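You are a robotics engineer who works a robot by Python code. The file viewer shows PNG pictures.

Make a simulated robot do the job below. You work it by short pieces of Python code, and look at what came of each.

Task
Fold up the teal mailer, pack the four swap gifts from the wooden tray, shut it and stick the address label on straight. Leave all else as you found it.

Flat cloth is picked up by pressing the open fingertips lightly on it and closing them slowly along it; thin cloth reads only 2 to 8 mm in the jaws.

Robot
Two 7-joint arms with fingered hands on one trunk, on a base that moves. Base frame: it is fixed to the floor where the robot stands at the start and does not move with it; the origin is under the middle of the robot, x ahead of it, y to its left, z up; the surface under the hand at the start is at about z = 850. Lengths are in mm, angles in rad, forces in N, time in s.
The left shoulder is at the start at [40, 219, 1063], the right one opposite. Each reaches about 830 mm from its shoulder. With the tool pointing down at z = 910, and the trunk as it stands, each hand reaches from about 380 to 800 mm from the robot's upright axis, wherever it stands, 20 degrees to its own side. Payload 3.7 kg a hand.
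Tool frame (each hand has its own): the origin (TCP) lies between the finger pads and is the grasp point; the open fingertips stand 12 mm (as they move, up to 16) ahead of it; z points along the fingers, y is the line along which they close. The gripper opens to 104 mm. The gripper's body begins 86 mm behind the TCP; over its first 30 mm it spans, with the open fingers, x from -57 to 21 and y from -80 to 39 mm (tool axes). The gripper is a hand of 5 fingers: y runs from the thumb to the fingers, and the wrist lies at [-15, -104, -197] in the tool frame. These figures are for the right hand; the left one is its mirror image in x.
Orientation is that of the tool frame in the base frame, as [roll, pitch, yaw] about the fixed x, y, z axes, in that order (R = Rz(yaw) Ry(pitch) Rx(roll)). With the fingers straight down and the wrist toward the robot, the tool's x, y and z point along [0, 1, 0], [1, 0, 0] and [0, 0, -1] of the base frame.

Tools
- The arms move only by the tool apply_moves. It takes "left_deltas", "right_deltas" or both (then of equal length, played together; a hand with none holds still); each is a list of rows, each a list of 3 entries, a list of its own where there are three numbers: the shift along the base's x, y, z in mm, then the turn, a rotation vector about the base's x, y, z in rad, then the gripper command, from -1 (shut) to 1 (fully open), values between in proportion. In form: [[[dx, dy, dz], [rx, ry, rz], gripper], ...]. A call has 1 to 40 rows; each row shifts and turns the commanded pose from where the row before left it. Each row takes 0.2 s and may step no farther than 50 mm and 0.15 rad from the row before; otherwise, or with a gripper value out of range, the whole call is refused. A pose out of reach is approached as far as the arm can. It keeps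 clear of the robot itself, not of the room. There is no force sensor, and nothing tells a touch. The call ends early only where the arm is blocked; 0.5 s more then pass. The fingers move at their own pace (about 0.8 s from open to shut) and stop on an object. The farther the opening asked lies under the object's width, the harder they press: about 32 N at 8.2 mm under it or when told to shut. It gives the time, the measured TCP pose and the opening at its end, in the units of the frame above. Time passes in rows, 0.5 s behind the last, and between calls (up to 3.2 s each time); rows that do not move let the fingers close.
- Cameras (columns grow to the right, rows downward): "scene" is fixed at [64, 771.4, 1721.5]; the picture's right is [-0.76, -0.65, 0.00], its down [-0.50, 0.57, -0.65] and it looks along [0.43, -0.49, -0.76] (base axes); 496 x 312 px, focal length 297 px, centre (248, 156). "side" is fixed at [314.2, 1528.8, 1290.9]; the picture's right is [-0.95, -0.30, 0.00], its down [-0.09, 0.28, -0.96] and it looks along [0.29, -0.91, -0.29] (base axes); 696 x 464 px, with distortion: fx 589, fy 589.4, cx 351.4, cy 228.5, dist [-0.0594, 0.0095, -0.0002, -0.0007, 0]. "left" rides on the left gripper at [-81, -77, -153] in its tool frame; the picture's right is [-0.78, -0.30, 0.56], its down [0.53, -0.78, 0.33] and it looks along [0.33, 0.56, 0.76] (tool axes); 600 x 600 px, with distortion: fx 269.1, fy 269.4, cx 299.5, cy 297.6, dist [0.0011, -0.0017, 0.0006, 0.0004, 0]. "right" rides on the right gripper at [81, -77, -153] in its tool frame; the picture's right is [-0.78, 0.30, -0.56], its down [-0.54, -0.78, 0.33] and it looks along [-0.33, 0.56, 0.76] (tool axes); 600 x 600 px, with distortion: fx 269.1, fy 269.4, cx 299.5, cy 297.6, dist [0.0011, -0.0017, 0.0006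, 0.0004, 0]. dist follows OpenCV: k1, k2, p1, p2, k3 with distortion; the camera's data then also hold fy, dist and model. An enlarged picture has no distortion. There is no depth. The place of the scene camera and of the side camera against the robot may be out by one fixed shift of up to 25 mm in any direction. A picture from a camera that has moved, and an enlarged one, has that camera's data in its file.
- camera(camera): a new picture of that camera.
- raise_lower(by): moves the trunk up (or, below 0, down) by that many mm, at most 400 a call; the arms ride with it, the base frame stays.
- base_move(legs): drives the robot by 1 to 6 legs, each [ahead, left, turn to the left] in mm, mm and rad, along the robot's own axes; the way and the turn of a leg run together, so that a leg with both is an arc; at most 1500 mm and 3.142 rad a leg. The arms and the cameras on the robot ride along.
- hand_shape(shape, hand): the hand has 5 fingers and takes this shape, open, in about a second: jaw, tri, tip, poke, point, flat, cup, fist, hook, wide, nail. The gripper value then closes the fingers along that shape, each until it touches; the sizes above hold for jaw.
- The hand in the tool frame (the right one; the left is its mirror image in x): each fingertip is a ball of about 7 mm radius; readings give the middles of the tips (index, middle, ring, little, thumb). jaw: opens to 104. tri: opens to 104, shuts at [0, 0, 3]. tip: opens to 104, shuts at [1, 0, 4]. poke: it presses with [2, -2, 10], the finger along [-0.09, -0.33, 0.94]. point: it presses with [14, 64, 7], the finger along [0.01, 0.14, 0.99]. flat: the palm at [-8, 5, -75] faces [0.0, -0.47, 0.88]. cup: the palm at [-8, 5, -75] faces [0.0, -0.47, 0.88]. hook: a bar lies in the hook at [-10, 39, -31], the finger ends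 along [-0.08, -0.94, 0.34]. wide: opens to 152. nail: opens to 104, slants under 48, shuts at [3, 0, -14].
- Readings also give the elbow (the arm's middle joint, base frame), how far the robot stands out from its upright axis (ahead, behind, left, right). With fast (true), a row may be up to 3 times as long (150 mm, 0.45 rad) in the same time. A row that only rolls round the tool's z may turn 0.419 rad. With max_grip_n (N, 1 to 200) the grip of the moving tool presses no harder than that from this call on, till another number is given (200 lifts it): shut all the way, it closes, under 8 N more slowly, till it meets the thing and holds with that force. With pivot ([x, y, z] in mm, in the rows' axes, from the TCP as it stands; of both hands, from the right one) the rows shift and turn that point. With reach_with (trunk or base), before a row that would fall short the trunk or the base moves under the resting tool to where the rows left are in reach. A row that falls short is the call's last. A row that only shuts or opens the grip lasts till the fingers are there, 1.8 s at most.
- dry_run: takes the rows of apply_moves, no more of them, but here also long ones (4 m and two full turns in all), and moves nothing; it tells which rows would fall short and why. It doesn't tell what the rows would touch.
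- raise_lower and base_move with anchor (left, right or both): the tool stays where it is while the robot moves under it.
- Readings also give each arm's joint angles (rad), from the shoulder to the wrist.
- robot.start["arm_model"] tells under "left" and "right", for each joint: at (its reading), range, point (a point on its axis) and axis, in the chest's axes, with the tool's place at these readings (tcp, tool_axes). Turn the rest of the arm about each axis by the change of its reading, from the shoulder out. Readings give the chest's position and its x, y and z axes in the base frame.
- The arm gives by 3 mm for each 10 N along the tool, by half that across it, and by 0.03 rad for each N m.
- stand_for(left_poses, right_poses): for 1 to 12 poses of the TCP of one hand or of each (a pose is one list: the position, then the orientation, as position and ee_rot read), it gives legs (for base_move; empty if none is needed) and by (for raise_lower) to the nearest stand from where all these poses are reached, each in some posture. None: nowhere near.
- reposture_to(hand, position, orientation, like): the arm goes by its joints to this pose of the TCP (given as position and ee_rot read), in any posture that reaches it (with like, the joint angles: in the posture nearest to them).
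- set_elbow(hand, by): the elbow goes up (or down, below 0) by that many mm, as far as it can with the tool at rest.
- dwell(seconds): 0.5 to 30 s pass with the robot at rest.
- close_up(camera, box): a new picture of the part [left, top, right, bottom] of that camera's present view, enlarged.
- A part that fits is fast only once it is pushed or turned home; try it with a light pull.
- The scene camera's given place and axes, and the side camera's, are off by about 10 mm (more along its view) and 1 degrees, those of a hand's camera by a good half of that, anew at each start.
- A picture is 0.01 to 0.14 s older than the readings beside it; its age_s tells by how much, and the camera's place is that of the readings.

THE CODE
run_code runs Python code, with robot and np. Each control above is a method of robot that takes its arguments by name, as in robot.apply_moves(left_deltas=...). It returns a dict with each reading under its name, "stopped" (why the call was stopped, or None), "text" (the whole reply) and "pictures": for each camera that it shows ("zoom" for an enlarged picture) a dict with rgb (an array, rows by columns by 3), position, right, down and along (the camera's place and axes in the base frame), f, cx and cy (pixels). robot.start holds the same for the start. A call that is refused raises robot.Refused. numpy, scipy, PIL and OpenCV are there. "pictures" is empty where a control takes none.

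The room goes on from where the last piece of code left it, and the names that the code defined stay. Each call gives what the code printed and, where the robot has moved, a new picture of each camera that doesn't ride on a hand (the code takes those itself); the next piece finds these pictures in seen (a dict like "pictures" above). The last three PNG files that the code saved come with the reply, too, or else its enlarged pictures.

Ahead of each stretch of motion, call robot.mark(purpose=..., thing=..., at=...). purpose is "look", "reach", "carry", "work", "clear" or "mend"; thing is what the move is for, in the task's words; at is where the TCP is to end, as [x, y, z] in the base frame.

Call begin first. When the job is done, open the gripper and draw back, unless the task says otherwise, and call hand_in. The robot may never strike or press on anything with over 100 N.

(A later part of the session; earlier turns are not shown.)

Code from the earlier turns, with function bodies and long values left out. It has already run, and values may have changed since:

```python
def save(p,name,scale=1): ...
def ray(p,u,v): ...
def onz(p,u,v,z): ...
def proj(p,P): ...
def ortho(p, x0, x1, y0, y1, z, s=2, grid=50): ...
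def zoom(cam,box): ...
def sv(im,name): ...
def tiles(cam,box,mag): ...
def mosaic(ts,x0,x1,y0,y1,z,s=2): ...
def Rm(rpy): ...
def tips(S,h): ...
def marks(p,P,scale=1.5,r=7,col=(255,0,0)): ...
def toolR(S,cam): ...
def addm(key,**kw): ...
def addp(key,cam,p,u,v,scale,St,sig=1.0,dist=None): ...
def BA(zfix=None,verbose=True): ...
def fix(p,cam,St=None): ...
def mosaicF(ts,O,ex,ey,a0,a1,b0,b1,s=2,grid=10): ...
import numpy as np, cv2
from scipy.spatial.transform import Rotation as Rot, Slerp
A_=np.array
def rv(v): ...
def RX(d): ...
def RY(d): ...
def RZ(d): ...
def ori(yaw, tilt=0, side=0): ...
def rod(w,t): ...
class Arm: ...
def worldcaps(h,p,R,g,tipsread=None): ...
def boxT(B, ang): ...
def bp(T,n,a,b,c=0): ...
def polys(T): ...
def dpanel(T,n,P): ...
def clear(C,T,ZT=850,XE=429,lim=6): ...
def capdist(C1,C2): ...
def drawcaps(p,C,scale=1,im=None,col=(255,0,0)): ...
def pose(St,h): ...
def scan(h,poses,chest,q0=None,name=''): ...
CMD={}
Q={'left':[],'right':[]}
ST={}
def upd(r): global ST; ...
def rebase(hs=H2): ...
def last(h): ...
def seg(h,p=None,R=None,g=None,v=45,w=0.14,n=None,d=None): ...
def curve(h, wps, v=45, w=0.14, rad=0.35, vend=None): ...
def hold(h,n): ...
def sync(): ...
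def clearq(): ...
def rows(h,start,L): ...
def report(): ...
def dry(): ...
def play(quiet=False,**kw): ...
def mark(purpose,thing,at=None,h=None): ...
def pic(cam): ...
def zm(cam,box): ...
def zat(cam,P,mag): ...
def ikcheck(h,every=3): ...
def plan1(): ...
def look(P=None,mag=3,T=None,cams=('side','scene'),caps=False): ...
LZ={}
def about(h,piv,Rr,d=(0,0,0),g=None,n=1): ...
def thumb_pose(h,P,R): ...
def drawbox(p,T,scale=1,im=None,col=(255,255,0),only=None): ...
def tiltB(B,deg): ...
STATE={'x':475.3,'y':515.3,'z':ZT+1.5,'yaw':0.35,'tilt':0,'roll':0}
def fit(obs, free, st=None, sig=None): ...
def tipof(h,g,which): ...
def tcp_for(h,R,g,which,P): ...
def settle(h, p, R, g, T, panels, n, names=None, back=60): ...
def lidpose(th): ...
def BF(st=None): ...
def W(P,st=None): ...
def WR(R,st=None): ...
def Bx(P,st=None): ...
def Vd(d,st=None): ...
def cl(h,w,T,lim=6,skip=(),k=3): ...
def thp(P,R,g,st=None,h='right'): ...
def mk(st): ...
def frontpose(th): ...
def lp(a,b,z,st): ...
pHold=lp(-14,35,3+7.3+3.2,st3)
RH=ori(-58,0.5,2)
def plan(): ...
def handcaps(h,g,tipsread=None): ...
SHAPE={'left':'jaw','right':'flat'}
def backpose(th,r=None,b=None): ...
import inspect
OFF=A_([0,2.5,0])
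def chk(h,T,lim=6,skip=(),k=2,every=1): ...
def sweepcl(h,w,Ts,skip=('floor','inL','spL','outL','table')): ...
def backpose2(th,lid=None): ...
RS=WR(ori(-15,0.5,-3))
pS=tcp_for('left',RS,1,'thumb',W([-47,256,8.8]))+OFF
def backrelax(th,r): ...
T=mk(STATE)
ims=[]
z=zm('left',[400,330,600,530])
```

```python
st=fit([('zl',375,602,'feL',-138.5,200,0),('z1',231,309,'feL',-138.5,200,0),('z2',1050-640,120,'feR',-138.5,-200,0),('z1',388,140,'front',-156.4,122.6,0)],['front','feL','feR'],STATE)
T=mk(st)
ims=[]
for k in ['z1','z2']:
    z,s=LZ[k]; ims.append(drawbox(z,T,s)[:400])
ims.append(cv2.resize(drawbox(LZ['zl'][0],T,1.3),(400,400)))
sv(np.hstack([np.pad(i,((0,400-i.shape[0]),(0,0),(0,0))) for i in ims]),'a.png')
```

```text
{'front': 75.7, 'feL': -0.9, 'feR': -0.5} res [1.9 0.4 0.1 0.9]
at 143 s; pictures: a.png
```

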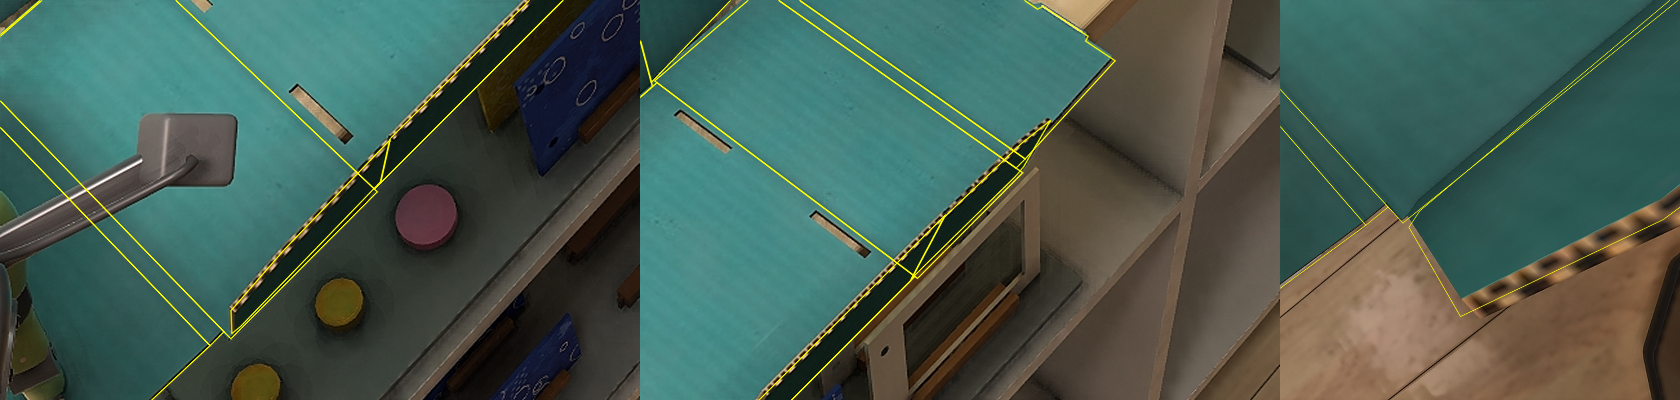

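```python
STATE.update(front=75.7,feL=-1,feR=-0.5)
pHold2=pHold+[0,15,0]
def earpose(h,ear,ang,r=55,z=42,R=None,g=1,wall=0,c=-9,st=None,names=None):
    s=dict(STATE if st is None else st); s[ear]=ang; wn='front' if ear[0]=='f' else 'back'; s[wn]+=wall; T=mk(s)
    sa=-1 if ear[0]=='f' else 1; sb=1 if ear[2]=='L' else -1
    p=tcp_for(h,R,g,'index',bp(T,ear,sa*(81.4+z),sb*(122.6+r),c)); p,sh=settle(h,p,R,g,T,[ear],T[ear][0][:,2],names,40)
    return p,R,T,sh
SHAPE['right']='jaw'
REar=WR(ori(0,-24,14))
CL=worldcaps('left',pHold2,RH,1)
for ang in [-12,0,15,30,45,60,75,90,105,120,135,150,160]:
    p,R,Tt,sh=earpose('right','beR',ang,R=REar)
    print(ang,p.round(0),round(sh,1),cl('right',(p,R,1),Tt,lim=18,k=5),capdist(worldcaps('right',p,R,1),CL))
for ang in [-12,0,15,30,45,60,75,90,105,120,135,150,160]:
    p,R,Tt,sh=earpose('right','feR',ang,R=REar,st=dict(STATE,beR=88))
    print(ang,p.round(0),round(sh,1),cl('right',(p,R,1),Tt,lim=18,k=5),capdist(worldcaps('right',p,R,1),CL))
SHAPE['right']='flat'
```

```text
-12 [543. 315. 914.] 4.7 [(0.0, 'middle', 'beR'), (0.2, 'indexM', 'flR'), (1.9, 'indexD', 'beR'), (3.4, 'middleD', 'beR'), (3.8, 'index', 'beR')] (np.float64(173.4), 'thumb', 'indexP')
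0 [529. 311. 916.] 1.8 [(0.0, 'indexD', 'beR'), (0.4, 'middle', 'beR'), (1.5, 'index', 'beR'), (2.7, 'indexM', 'flR'), (4.9, 'middleD', 'beR')] (np.float64(177.8), 'thumb', 'indexP')
15 [513. 310. 919.] 0.5 [(0.0, 'indexD', 'beR'), (0.5, 'index', 'beR'), (3.3, 'middle', 'beR'), (8.6, 'indexM', 'flR'), (8.8, 'middleD', 'beR')] (np.float64(177.5), 'index', 'middleD')
30 [499. 314. 921.] 0.0 [(0.0, 'index', 'beR'), (0.6, 'indexD', 'beR'), (6.9, 'middle', 'beR'), (13.0, 'middleD', 'beR'), (13.5, 'indexP', 'beR')] (np.float64(169.8), 'index', 'index')
45 [486. 321. 922.] 0.0 [(0.0, 'index', 'beR'), (1.3, 'indexD', 'beR'), (10.5, 'middle', 'beR'), (14.2, 'indexP', 'beR'), (16.7, 'middleD', 'beR')] (np.float64(160.0), 'index', 'index')
60 [476. 331. 924.] 0.0 [(-0.0, 'index', 'beR'), (2.0, 'indexD', 'beR'), (13.4, 'middle', 'beR'), (14.7, 'indexP', 'beR')] (np.float64(148.4), 'index', 'index')
75 [468. 343. 925.] 0 [(-0.0, 'index', 'beR'), (2.4, 'indexD', 'beR'), (15.0, 'indexP', 'beR'), (15.3, 'middle', 'beR')] (np.float64(135.2), 'index', 'indexD')
90 [464. 357. 926.] 0.0 [(0.0, 'index', 'beR'), (2.6, 'indexD', 'beR'), (15.0, 'indexP', 'beR'), (16.3, 'middle', 'beR')] (np.float64(121.0), 'index', 'indexD')
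105 [464. 372. 926.] 0 [(0.0, 'index', 'beR'), (2.5, 'indexD', 'beR'), (14.8, 'indexP', 'beR'), (16.1, 'middle', 'beR')] (np.float64(106.9), 'index', 'indexD')
120 [467. 386. 925.] 0 [(0.0, 'index', 'beR'), (2.2, 'indexD', 'beR'), (14.4, 'indexP', 'beR'), (14.8, 'middle', 'beR'), (15.1, 'middleD', 'beR')] (np.float64(94.3), 'index', 'indexD')
135 [474. 399. 924.] 0.0 [(0.0, 'index', 'beR'), (1.7, 'indexD', 'beR'), (10.9, 'middleD', 'beR'), (11.9, 'middle', 'beR'), (13.7, 'indexP', 'beR')] (np.float64(83.5), 'index', 'middleD')
150 [484. 409. 923.] 0 [(0.0, 'index', 'beR'), (1.0, 'indexD', 'beR'), (5.9, 'middleD', 'beR'), (6.9, 'middle', 'beR'), (10.8, 'middleP', 'beR')] (np.float64(75.9), 'index', 'middleD')
160 [492. 415. 922.] 0 [(0.0, 'index', 'beR'), (0.5, 'indexD', 'beR'), (2.3, 'middleD', 'beR'), (3.3, 'middle', 'beR'), (7.3, 'middleP', 'beR')] (np.float64(73.7), 'index', 'middleD')
-12 [302. 320. 908.] 18.6 [(-0.0, 'middleD', 'feR'), (5.6, 'middle', 'feR'), (6.5, 'indexD', 'feR'), (7.7, 'ringD', 'feR'), (9.4, 'ring', 'feR')] (np.float64(180.4), 'cam', 'cam')
0 [318. 313. 912.] 13.1 [(-0.0, 'middleD', 'feR'), (2.8, 'indexD', 'feR'), (4.4, 'middle', 'feR'), (6.8, 'index', 'feR'), (9.9, 'indexP', 'feR')] (np.float64(185.8), 'cam', 'cam')
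15 [337. 310. 916.] 8.2 [(0.1, 'indexD', 'feR'), (1.9, 'middleD', 'feR'), (3.1, 'index', 'feR'), (5.2, 'middle', 'feR'), (10.9, 'indexP', 'feR')] (np.float64(188.5), 'cam', 'cam')
30 [353. 312. 921.] 5.9 [(0.0, 'indexD', 'feR'), (2.2, 'index', 'feR'), (6.3, 'middleD', 'feR'), (8.8, 'middle', 'feR'), (12.4, 'indexP', 'feR')] (np.float64(180.9), 'index', 'indexD')
45 [369. 320. 924.] 3.4 [(0.0, 'indexD', 'feR'), (1.5, 'index', 'feR'), (10.2, 'middleD', 'feR'), (12.0, 'middle', 'feR'), (13.5, 'indexP', 'feR')] (np.float64(168.7), 'index', 'indexD')
60 [381. 331. 928.] 1.1 [(0.0, 'indexD', 'feR'), (1.0, 'index', 'feR'), (13.7, 'middleD', 'feR'), (14.5, 'indexP', 'feR'), (14.8, 'middle', 'feR')] (np.float64(154.3), 'index', 'indexD')
75 [389. 344. 930.] 0 [(0.0, 'index', 'feR'), (0.8, 'indexD', 'feR'), (15.7, 'indexP', 'feR'), (16.5, 'middle', 'feR'), (17.0, 'middleD', 'feR')] (np.float64(139.7), 'index', 'indexD')
90 [393. 358. 931.] 0.0 [(-0.0, 'index', 'feR'), (2.6, 'indexD', 'feR'), (16.3, 'middle', 'feR'), (17.3, 'indexP', 'feR')] (np.float64(125.7), 'index', 'indexD')
105 [394. 373. 931.] 0.0 [(-0.0, 'index', 'feR'), (4.1, 'indexD', 'feR'), (14.9, 'middle', 'feR')] (np.float64(112.0), 'index', 'indexD')
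120 [391. 387. 930.] 0 [(0.0, 'index', 'feR'), (5.2, 'indexD', 'feR'), (12.5, 'middle', 'feR')] (np.float64(99.9), 'index', 'indexD')
135 [384. 400. 928.] 0.0 [(0.0, 'index', 'feR'), (6.0, 'indexD', 'feR'), (9.3, 'middle', 'feR')] (np.float64(90.8), 'index', 'indexP')
150 [374. 410. 926.] 0 [(0.0, 'index', 'feR'), (5.4, 'middle', 'feR'), (6.2, 'indexD', 'feR'), (14.7, 'ring', 'feR'), (17.1, 'middleD', 'feR')] (np.float64(86.2), 'index', 'indexP')
160 [367. 416. 924.] 0.0 [(0.0, 'index', 'feR'), (2.6, 'middle', 'feR'), (6.2, 'indexD', 'feR'), (9.2, 'ring', 'feR'), (14.4, 'middleD', 'feR')] (np.float64(86.2), 'index', 'indexP')
at 143 s; pictures: none, as the robot has not moved
```

```python
def Rear(h,ear,ang):
    s=1 if h=='right' else -1
    if ear[0]=='b': return WR(ori(0,-24,s*np.interp(ang,[10,70],[22,14])))
    return WR(ori(0,np.interp(ang,[0,60,150],[-8,-18,-18]),s*12))
def earp(h,ear,ang,**kw):
    r=kw.pop('r',np.interp(ang,[10,70],[60,55]) if ear[0]=='b' else 55)
    return earpose(h,ear,ang,r=r,R=Rear(h,ear,ang),**kw)
SHAPE['right']='jaw'
for ang in [-20,-12,0,15,30]:
    p,R,Tt,sh=earp('right','beR',ang); print(ang,p.round(0),round(sh,1),cl('right',(p,R,1),Tt,lim=18,k=4))
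pE0,RE0,_,_=earp('right','beR',-18)
T=mk(STATE)
for dy in [0,-20,-40,-60]: print(dy,cl('right',(pE0+[0,dy,0],RE0,1),T,lim=25,k=3))
SHAPE['right']='flat'
clearq()
pM=pE0+[6,-62,6]
curve('right',[(A_([640,270,900.]),Rot.from_matrix(last('right')[1]).__class__.from_rotvec(0.3*Rot.from_matrix(RE0@last('right')[1].T).as_rotvec()).as_matrix()@last('right')[1],1),(pM,RE0,1)],v=45,w=0.145)
chk('right',T,25)
seg('left',pS+[0,0,8],RS,1,n=1)
curve('left',[(pS+[0,-30,24],RS,1),(pHold2+[4,30,24],RH,1),(pHold2+[0,0,3],RH,1)],v=42,vend=12)
seg('left',pHold2-[0,0,12],RH,1,n=3)
chk('left',T,14,skip=('table',))
r=dry()
```

```text
-20 [553. 315. 912.] 7.2 [(-0.0, 'middle', 'beR'), (2.6, 'middleD', 'beR'), (2.8, 'indexD', 'beR'), (4.8, 'index', 'beR')]
-12 [544. 310. 913.] 5.2 [(-0.0, 'middle', 'beR'), (1.8, 'indexD', 'beR'), (3.5, 'index', 'beR'), (3.9, 'middleD', 'beR')]
0 [529. 306. 916.] 2.0 [(-0.0, 'middle', 'beR'), (0.2, 'indexD', 'beR'), (1.6, 'index', 'beR'), (5.3, 'middleD', 'beR')]
15 [511. 306. 918.] 0 [(0.0, 'index', 'beR'), (0.1, 'indexD', 'beR'), (2.1, 'middle', 'beR'), (8.3, 'middleD', 'beR')]
30 [497. 311. 920.] 0 [(0.0, 'index', 'beR'), (1.2, 'indexD', 'beR'), (6.3, 'middle', 'beR'), (13.1, 'middleD', 'beR')]
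0 [(15.2, 'middle', 'beR'), (15.9, 'indexD', 'beR'), (15.9, 'indexM', 'flR')]
-20 [(15.2, 'indexD', 'beR'), (16.2, 'index', 'beR'), (17.0, 'middle', 'beR')]
-40 [(21.2, 'index', 'beR'), (21.4, 'ring', 'table'), (23.4, 'indexD', 'beR')]
-60 [(21.4, 'ring', 'table'), (24.3, 'middle', 'table')]
0 [653. 320. 892.] 1.0 zmin 925 [(11.8, 'thumbB', 'flR'), (12.0, 'thumbD', 'flR')]
1 [648. 301. 895.] 1.0 zmin 927 [(15.4, 'thumbD', 'flR'), (18.9, 'thumbB', 'flR')]
2 [642. 284. 898.] 1.0 zmin 927 [(20.1, 'thumbD', 'flR'), (23.3, 'thumb', 'flR')]
3 [635. 274. 901.] 1.0 zmin 926 [(22.9, 'thumbD', 'flR')]
4 [626. 268. 903.] 1.0 zmin 922 [(24.3, 'thumbD', 'flR')]
5 [616. 265. 905.] 1.0 zmin 916 [(24.9, 'thumbD', 'flR')]
6 [606. 262. 907.] 1.0 zmin 910 []
7 [597. 260. 910.] 1.0 zmin 903 []
8 [587. 258. 912.] 1.0 zmin 897 []
9 [577. 256. 914.] 1.0 zmin 890 []
10 [567. 253. 916.] 1.0 zmin 884 []
11 [557. 251. 918.] 1.0 zmin 878 []
0 [498. 739. 869.] 1.0 zmin 857 [(4.8, 'middle', 'inL'), (6.3, 'thumb', 'inL')]
1 [497. 702. 885.] 1.0 zmin 873 [(7.8, 'middle', 'beL'), (9.2, 'middleD', 'beL')]
2 [492. 678. 885.] 1.0 zmin 874 [(5.4, 'little', 'beL'), (6.4, 'ring', 'beL')]
3 [487. 654. 885.] 1.0 zmin 875 [(8.7, 'little', 'beL'), (11.5, 'ring', 'beL')]
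4 [483. 630. 886.] 1.0 zmin 875 [(13.4, 'little', 'beL')]
5 [478. 605. 886.] 1.0 zmin 875 []
6 [473. 581. 886.] 1.0 zmin 875 []
7 [470. 557. 874.] 1.0 zmin 863 [(10.7, 'middle', 'floor'), (11.1, 'index', 'floor')]
8 [468. 545. 865.] 1.0 zmin 855 [(2.1, 'middle', 'floor'), (2.5, 'index', 'floor')]
9 [468. 545. 860.] 1.0 zmin 850 [(-2.9, 'middle', 'floor'), (-2.5, 'index', 'floor')]
10 [468. 545. 855.] 1.0 zmin 845 [(-7.5, 'index', 'floor'), (-7.5, 'middle', 'floor')]
11 [468. 545. 850.] 1.0 zmin 840 [(-7.5, 'index', 'floor'), (-7.5, 'middle', 'floor')]
12 rows: every row is in reach
left fingertips at the last pose, as now bent (base frame): [[494.0, 490.0, 849.0], [509.0, 499.0, 848.0], [522.0, 508.0, 852.0], [534.0, 518.0, 872.0], [437.0, 594.0, 849.0]]
right fingertips at the last pose, as now bent (base frame): [[651.0, 251.0, 902.0], [659.0, 230.0, 889.0], [650.0, 209.0, 889.0], [627.0, 186.0, 899.0], [632.0, 268.0, 950.0]]
at 145 s; pictures: scene, side
```

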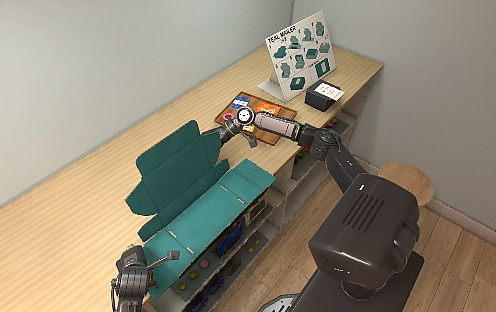

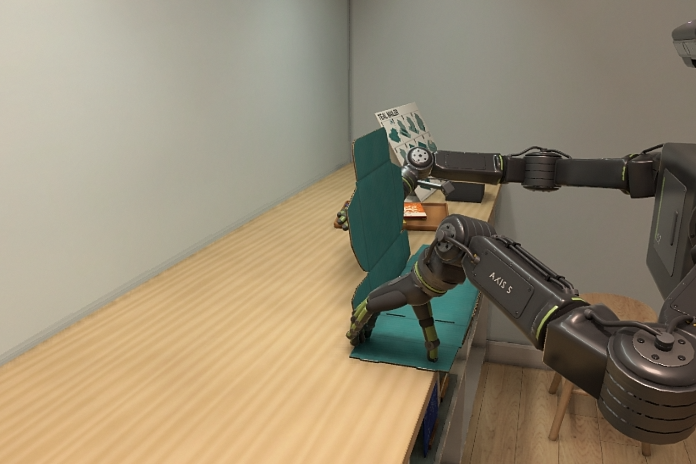

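```python
clearq()
pM=pE0+[6,-60,14]
curve('right',[(A_([640,270,902.]),rv(0.3*Rot.from_matrix(RE0@last('right')[1].T).as_rotvec())@last('right')[1],1),(pM,RE0,1)],v=45,w=0.145)
seg('left',pS+[0,0,8],RS,1,n=1)
curve('left',[(pS+[-9,-25,24],RS,1),(pHold2+[-2,30,24],RH,1),(pHold2+[0,0,3],RH,1)],v=42,vend=12)
seg('left',pHold2-[0,0,12],RH,1,n=3)
mark('reach','mailer, right back ear (left hand holds the floor)',h='right')
play()
r=robot.hand_shape(shape='jaw',hand='right'); upd(r); SHAPE['right']='jaw'
T=mk(STATE)
sv(look(W([30,-100,60]),2.2,T,('side','scene'),caps=False),'a.png')
sv(look(None,1,T,('left','right')),'b.png')
print(CMD['right'])
```

```text
l at [469.  543.2 862.5] off [ 1.  -1.7 12.3] [-1.1 -1.4  0. ] w 96.6 q [ 1.2   0.62 -1.13  1.91  1.19 -1.2   0.17] elb [292.2, 893.5, 975.1]
r at [557.4 251.5 928.2] off [ 0.3 -1.7  1.8] [ 0.  -0.3  0. ] w 0.0 q [ 1.81  0.88 -1.74  1.32  1.88 -1.26  0.63] elb [259.9, 56.1, 1116.0]
t 148.2 stopped None chest [2.1, 503.2, 1063.3]
(array([557.11, 253.2 , 926.42]), array([[ 0.16,  0.91, -0.37],
       [ 0.93, -0.01,  0.38],
       [ 0.34, -0.41, -0.85]]), np.float64(1.0))
at 150 s; pictures: scene, side, a.png, b.png
```

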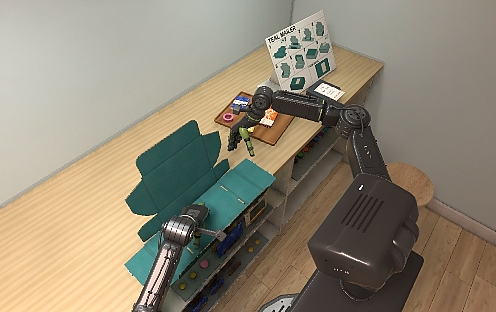

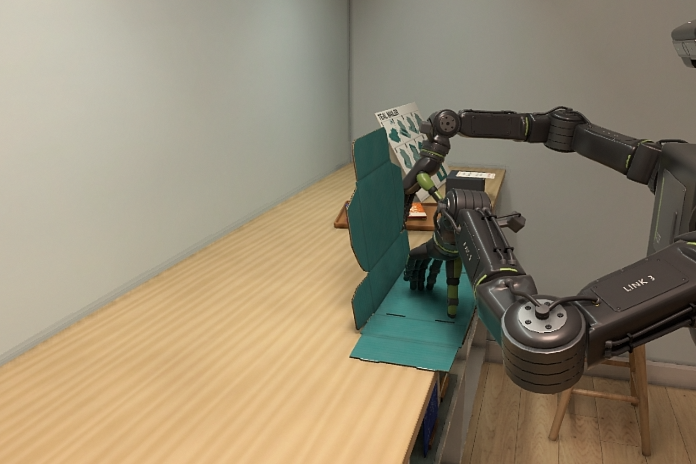

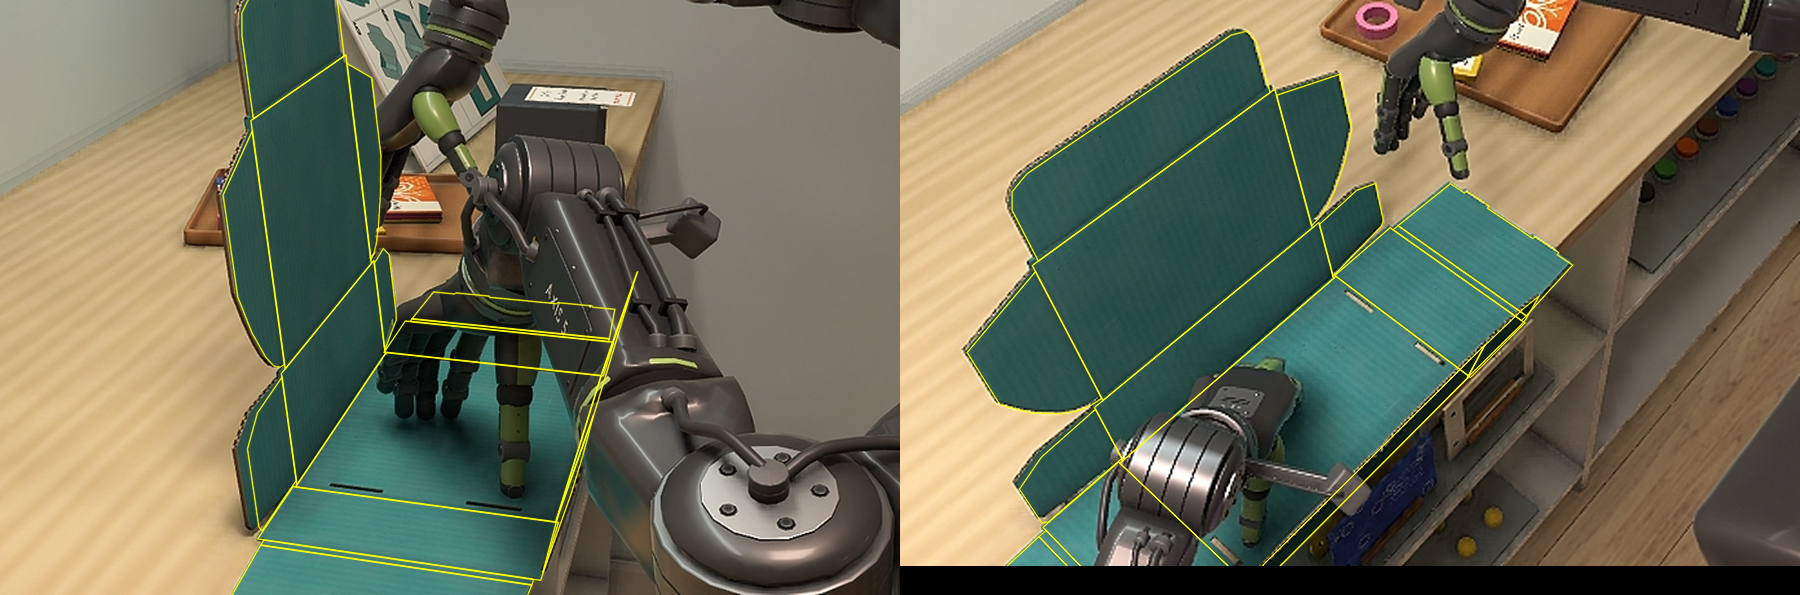

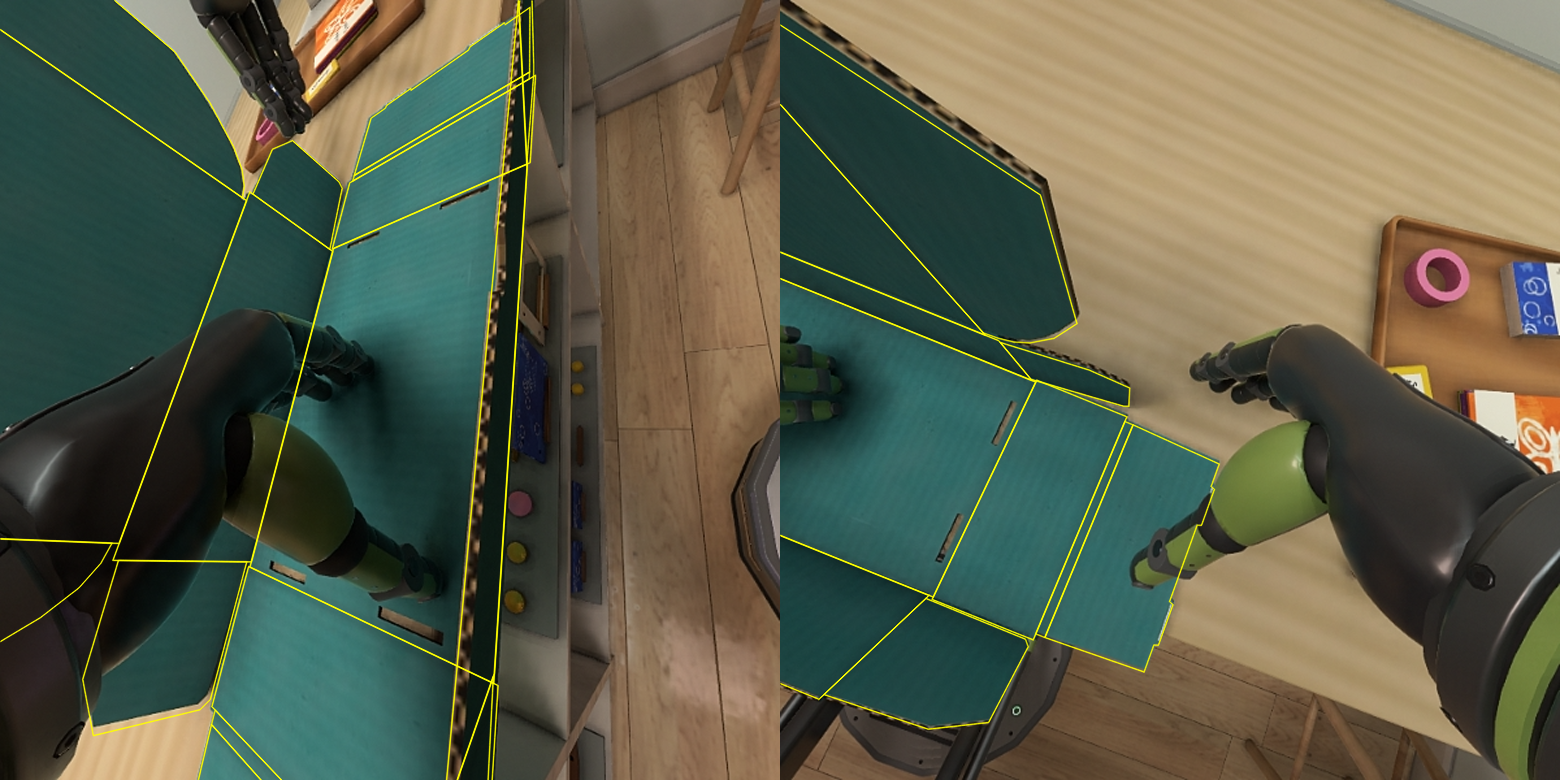

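```python
STATE.update(beL=-6)
clearq()
OFF2=A_([0,2,-1.0])
curve('right',[(pE0+[4,-25,2]+OFF2,RE0,1),(pE0+OFF2,RE0,1)],v=35)
for ang in [-4,10,25,42,60,78,96,114,130,143,152]:
    p,R,Tt,sh=earp('right','beR',ang); Q['right'].append((p+OFF2,R,1))
r=dry()
if 'every row' in r['text']:
    mark('work','mailer, right back ear',h='right')
    play()
T=mk(dict(STATE,beR=148))
sv(look(W([40,-100,50]),3,T,('side','scene')),'a.png')
sv(look(None,1,T,('left','right')),'b.png')
```

```text
13 rows: every row is in reach
right fingertips at the last pose, as now bent (base frame): [[538.0, 416.0, 897.0], [537.0, 400.0, 892.0], [537.0, 383.0, 891.0], [540.0, 363.0, 906.0], [430.0, 411.0, 945.0]]
l at [470.5 541.1 862.2] off [ 2.5 -3.8 12. ] [-0.9 -1.2 -0. ] w 93.3 q [ 1.22  0.61 -1.15  1.91  1.21 -1.2   0.17] elb [294.2, 895.4, 979.2]
r at [484.8 410.7 923.5] off [-1.  -1.8  1.9] [ 0.3 -0.1 -0.1] w 98.4 q [ 1.91  0.66 -1.79  1.71  1.72 -1.23  1.18] elb [293.8, 108.3, 1144.8]
t 155.5 stopped None chest [2.0, 503.6, 1061.3]
at 156 s; pictures: scene, side, a.png, b.png
```

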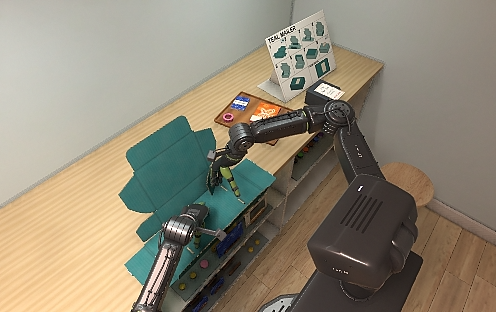

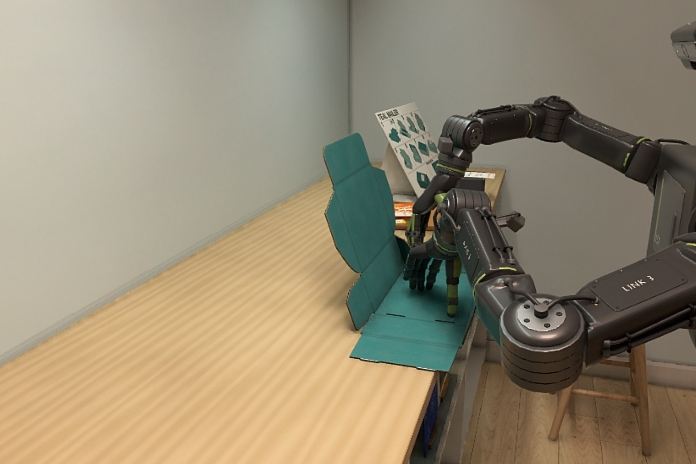

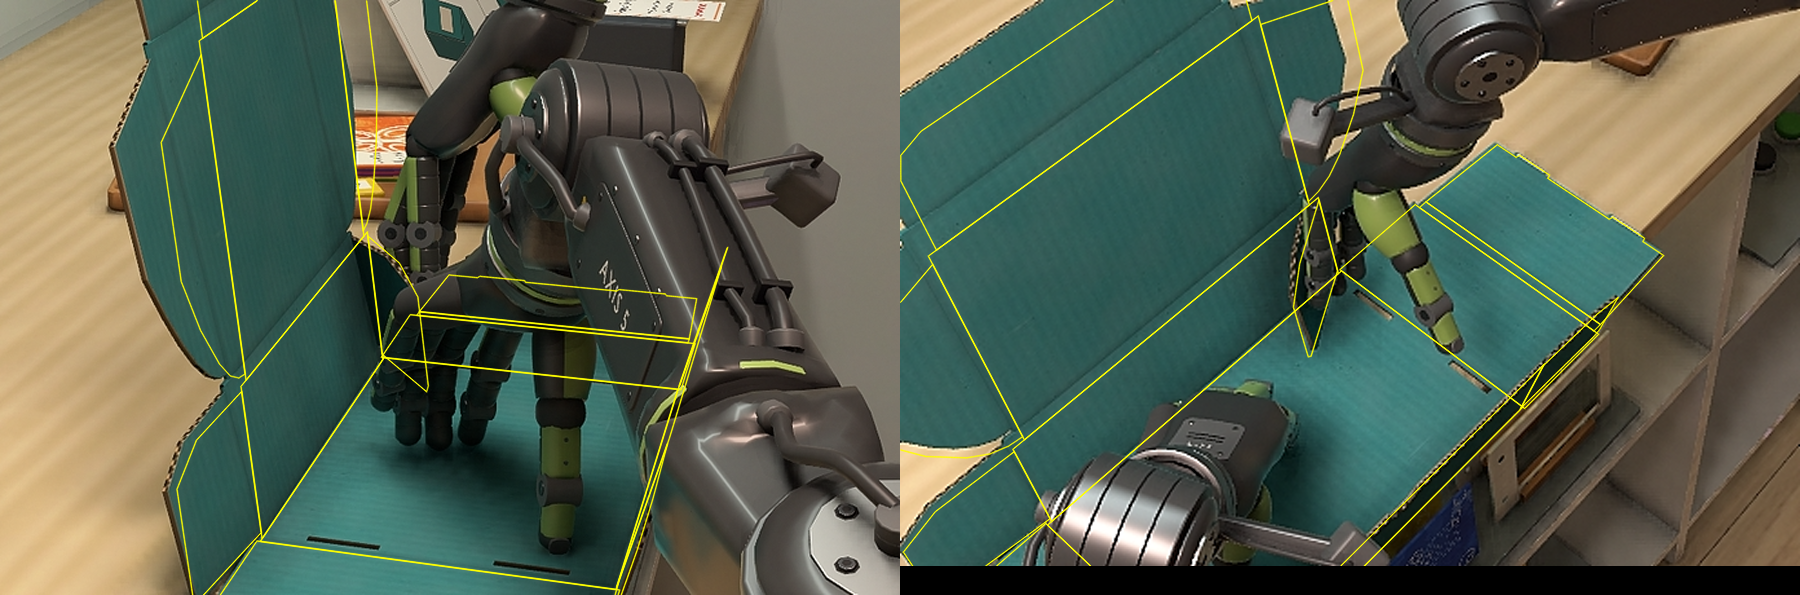

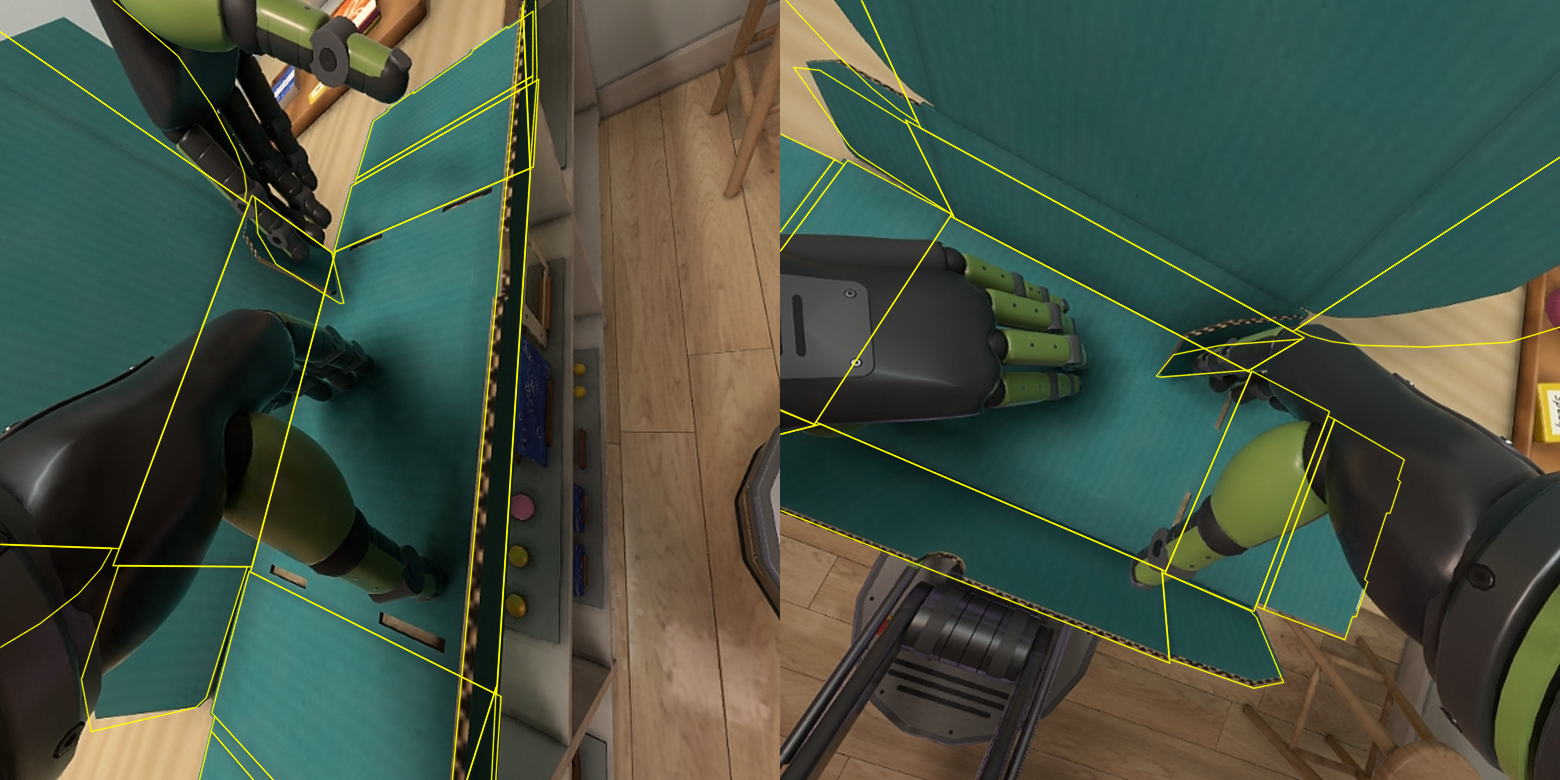

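```python
st=fit([('right',398,341,'beR',138.5,-200,0),('right',523,309,'back',156.4,-122.6,0),('left',257,262,'beR',138.5,-200,0),('left',244,243,'beR',151,-175,0)],['back','beR'],dict(STATE,beR=148))
T=mk(st)
z=zm('left',[150,120,300,270]); z2=zm('right',[280,190,430,340])
sv(np.hstack([drawbox(z,T,1.2),drawbox(z2,T,1.2)]),'a.png')
```

```text
{'back': 70.2, 'beR': 147.1} res [5.7 6.5 0.7 3.6]
at 158 s; pictures: a.png
```

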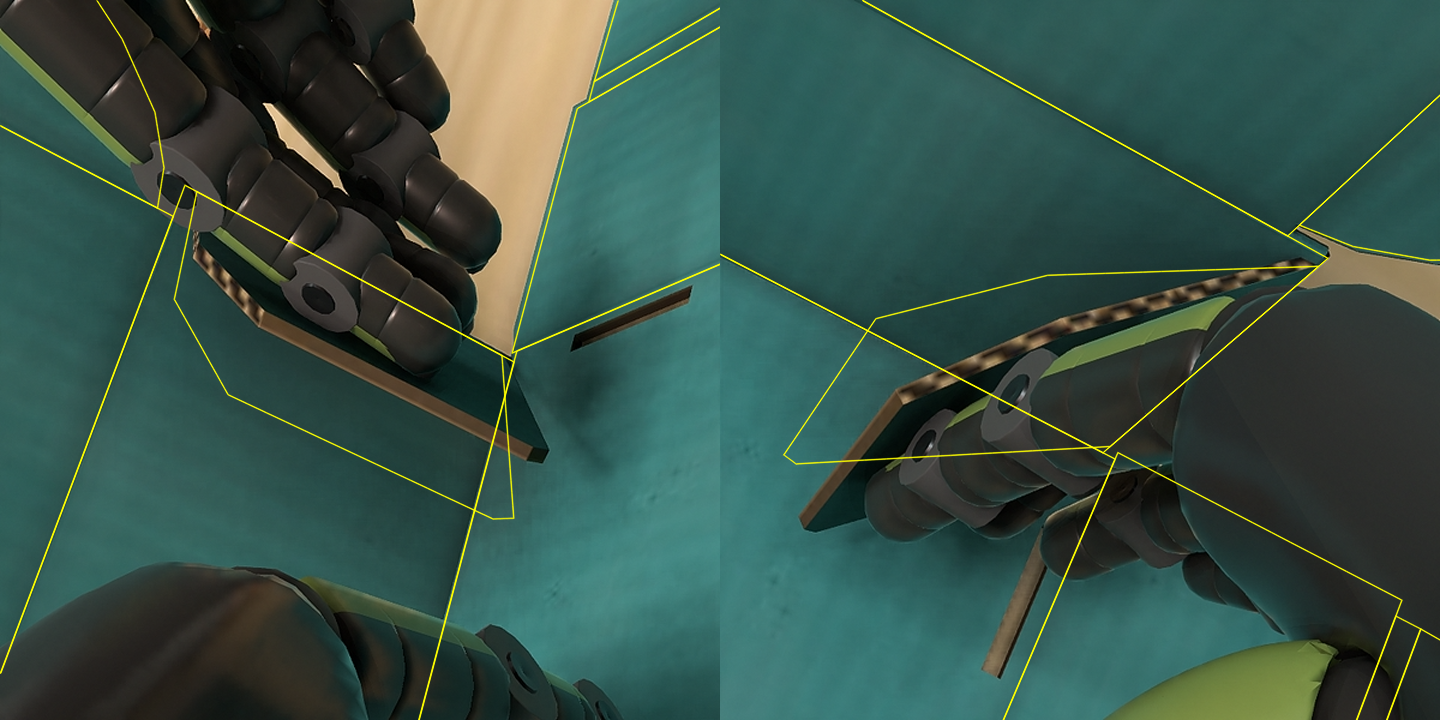

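```python
LZ['zl']=(z,1.2); LZ['zr']=(z2,1.2)
st=fit([('zl',262,320,'beR',138.5,-200,0),('zl',537,455,'beR',87,-199,0),('zr',177,397,'beR',138.5,-200,0),('zr',86,524,'beR',87,-199,0),('zr',606,252,'back',156.4,-122.6,0)],['back','beR'],dict(STATE,beR=140,back=71))
print([Bx(t).round(0) for t in tips(ST,'right')], Bx(pose(ST,'right')[0]+pose(ST,'right')[1]@tipof('right',1,'index')).round(0))
```

```text
{'back': 70.3, 'beR': 136.6} res [0.5 0.4 0.9 0.1 1.1]
[array([ 50., -77.,  50.]), array([ 52., -94.,  44.]), array([  51., -112.,   43.]), array([  55., -131.,   58.]), array([-55., -84.,  97.])] [ 53. -78.  49.]
at 158 s; pictures: none, as the robot has not moved
```

```python
clearq()
for ang,wl in [(146,-12),(153,-13)]:
    p,R,Tt,sh=earp('right','beR',ang,wall=wl); Q['right'].append((p+OFF2,R,1))
print(Q['right'][-1][0].round(0),last('right')[0],cl('right',(p,R,1),Tt,lim=18,k=6))
hold('right',1)
for ang,wl in [(138,-10),(120,-6),(102,-3),(86,0),(70,0)]:
    p,R,Tt,sh=earp('right','beR',ang,wall=wl); Q['right'].append((p+OFF2,R,1))
r=dry()
if 'every row' in r['text']:
    mark('work','mailer, right back ear',h='right')
    play()
T=mk(dict(STATE,beR=88))
sv(look(None,1,T,('left','right')),'b.png')
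```

```text
[498. 413. 926.] [497.67 412.97 926.36] [(0.0, 'index', 'beR'), (4.3, 'indexD', 'beR'), (7.6, 'middle', 'beR'), (7.6, 'middleD', 'beR'), (14.7, 'ring', 'beR'), (15.4, 'ringD', 'beR')]
8 rows: every row is in reach
right fingertips at the last pose, as now bent (base frame): [[523.0, 345.0, 899.0], [522.0, 329.0, 894.0], [521.0, 311.0, 893.0], [525.0, 292.0, 908.0], [414.0, 340.0, 947.0]]
l at [470.2 541.  862. ] off [ 2.2 -3.9 11.8] [-0.6 -1.1 -0.1] w 92.7 q [ 1.22  0.61 -1.15  1.91  1.21 -1.2   0.17] elb [295.4, 892.3, 977.6]
r at [468.5 338.1 923.8] off [-2.  -2.9  0.1] [ 0.4 -0.1 -0.1] w 103.2 q [ 1.93  0.87 -1.8   1.8   1.73 -1.26  1.06] elb [254.1, 58.2, 1135.3]
t 162.6 stopped None chest [2.5, 502.3, 1060.8]
at 163 s; pictures: scene, side, b.png
```

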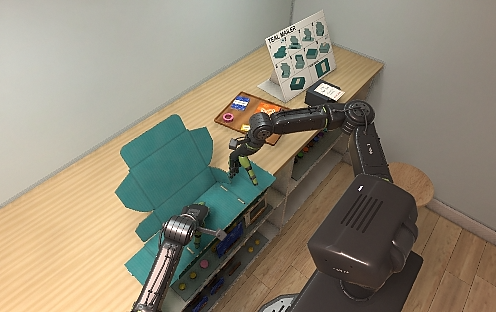

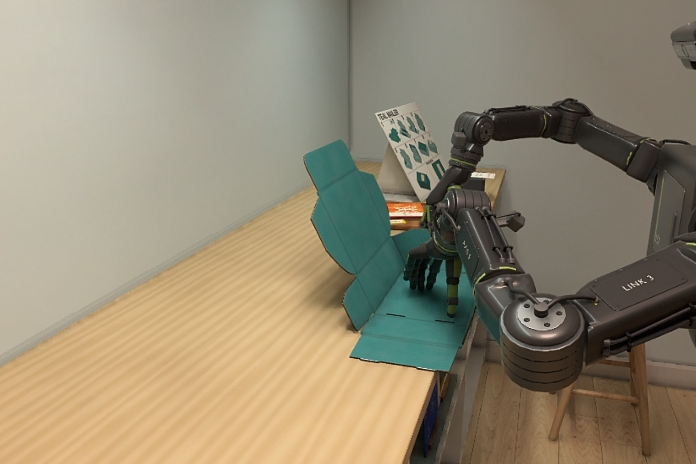

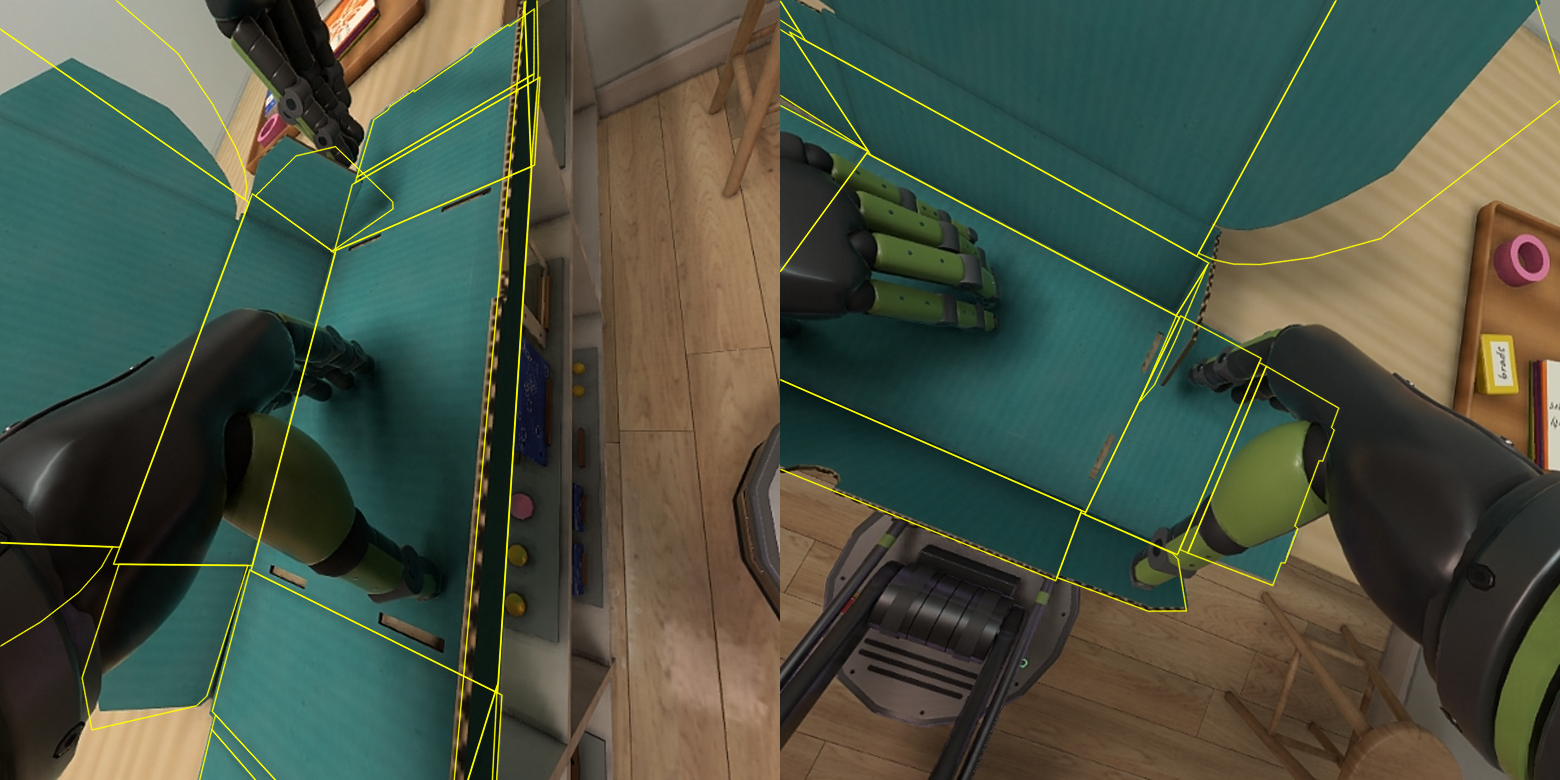

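```python
T=mk(dict(STATE,beR=82,back=66))
z=zm('left',[160,80,320,240]); z2=zm('right',[260,160,420,320]); LZ['zl']=(z,1.2); LZ['zr']=(z2,1.2)
sv(np.hstack([drawbox(z,T,1.2),drawbox(z2,T,1.2)]),'a.png')
sv(look(W([60,-40,70]),2,T,('side','scene')),'b.png')
```

```text
at 166 s; pictures: a.png, b.png
```

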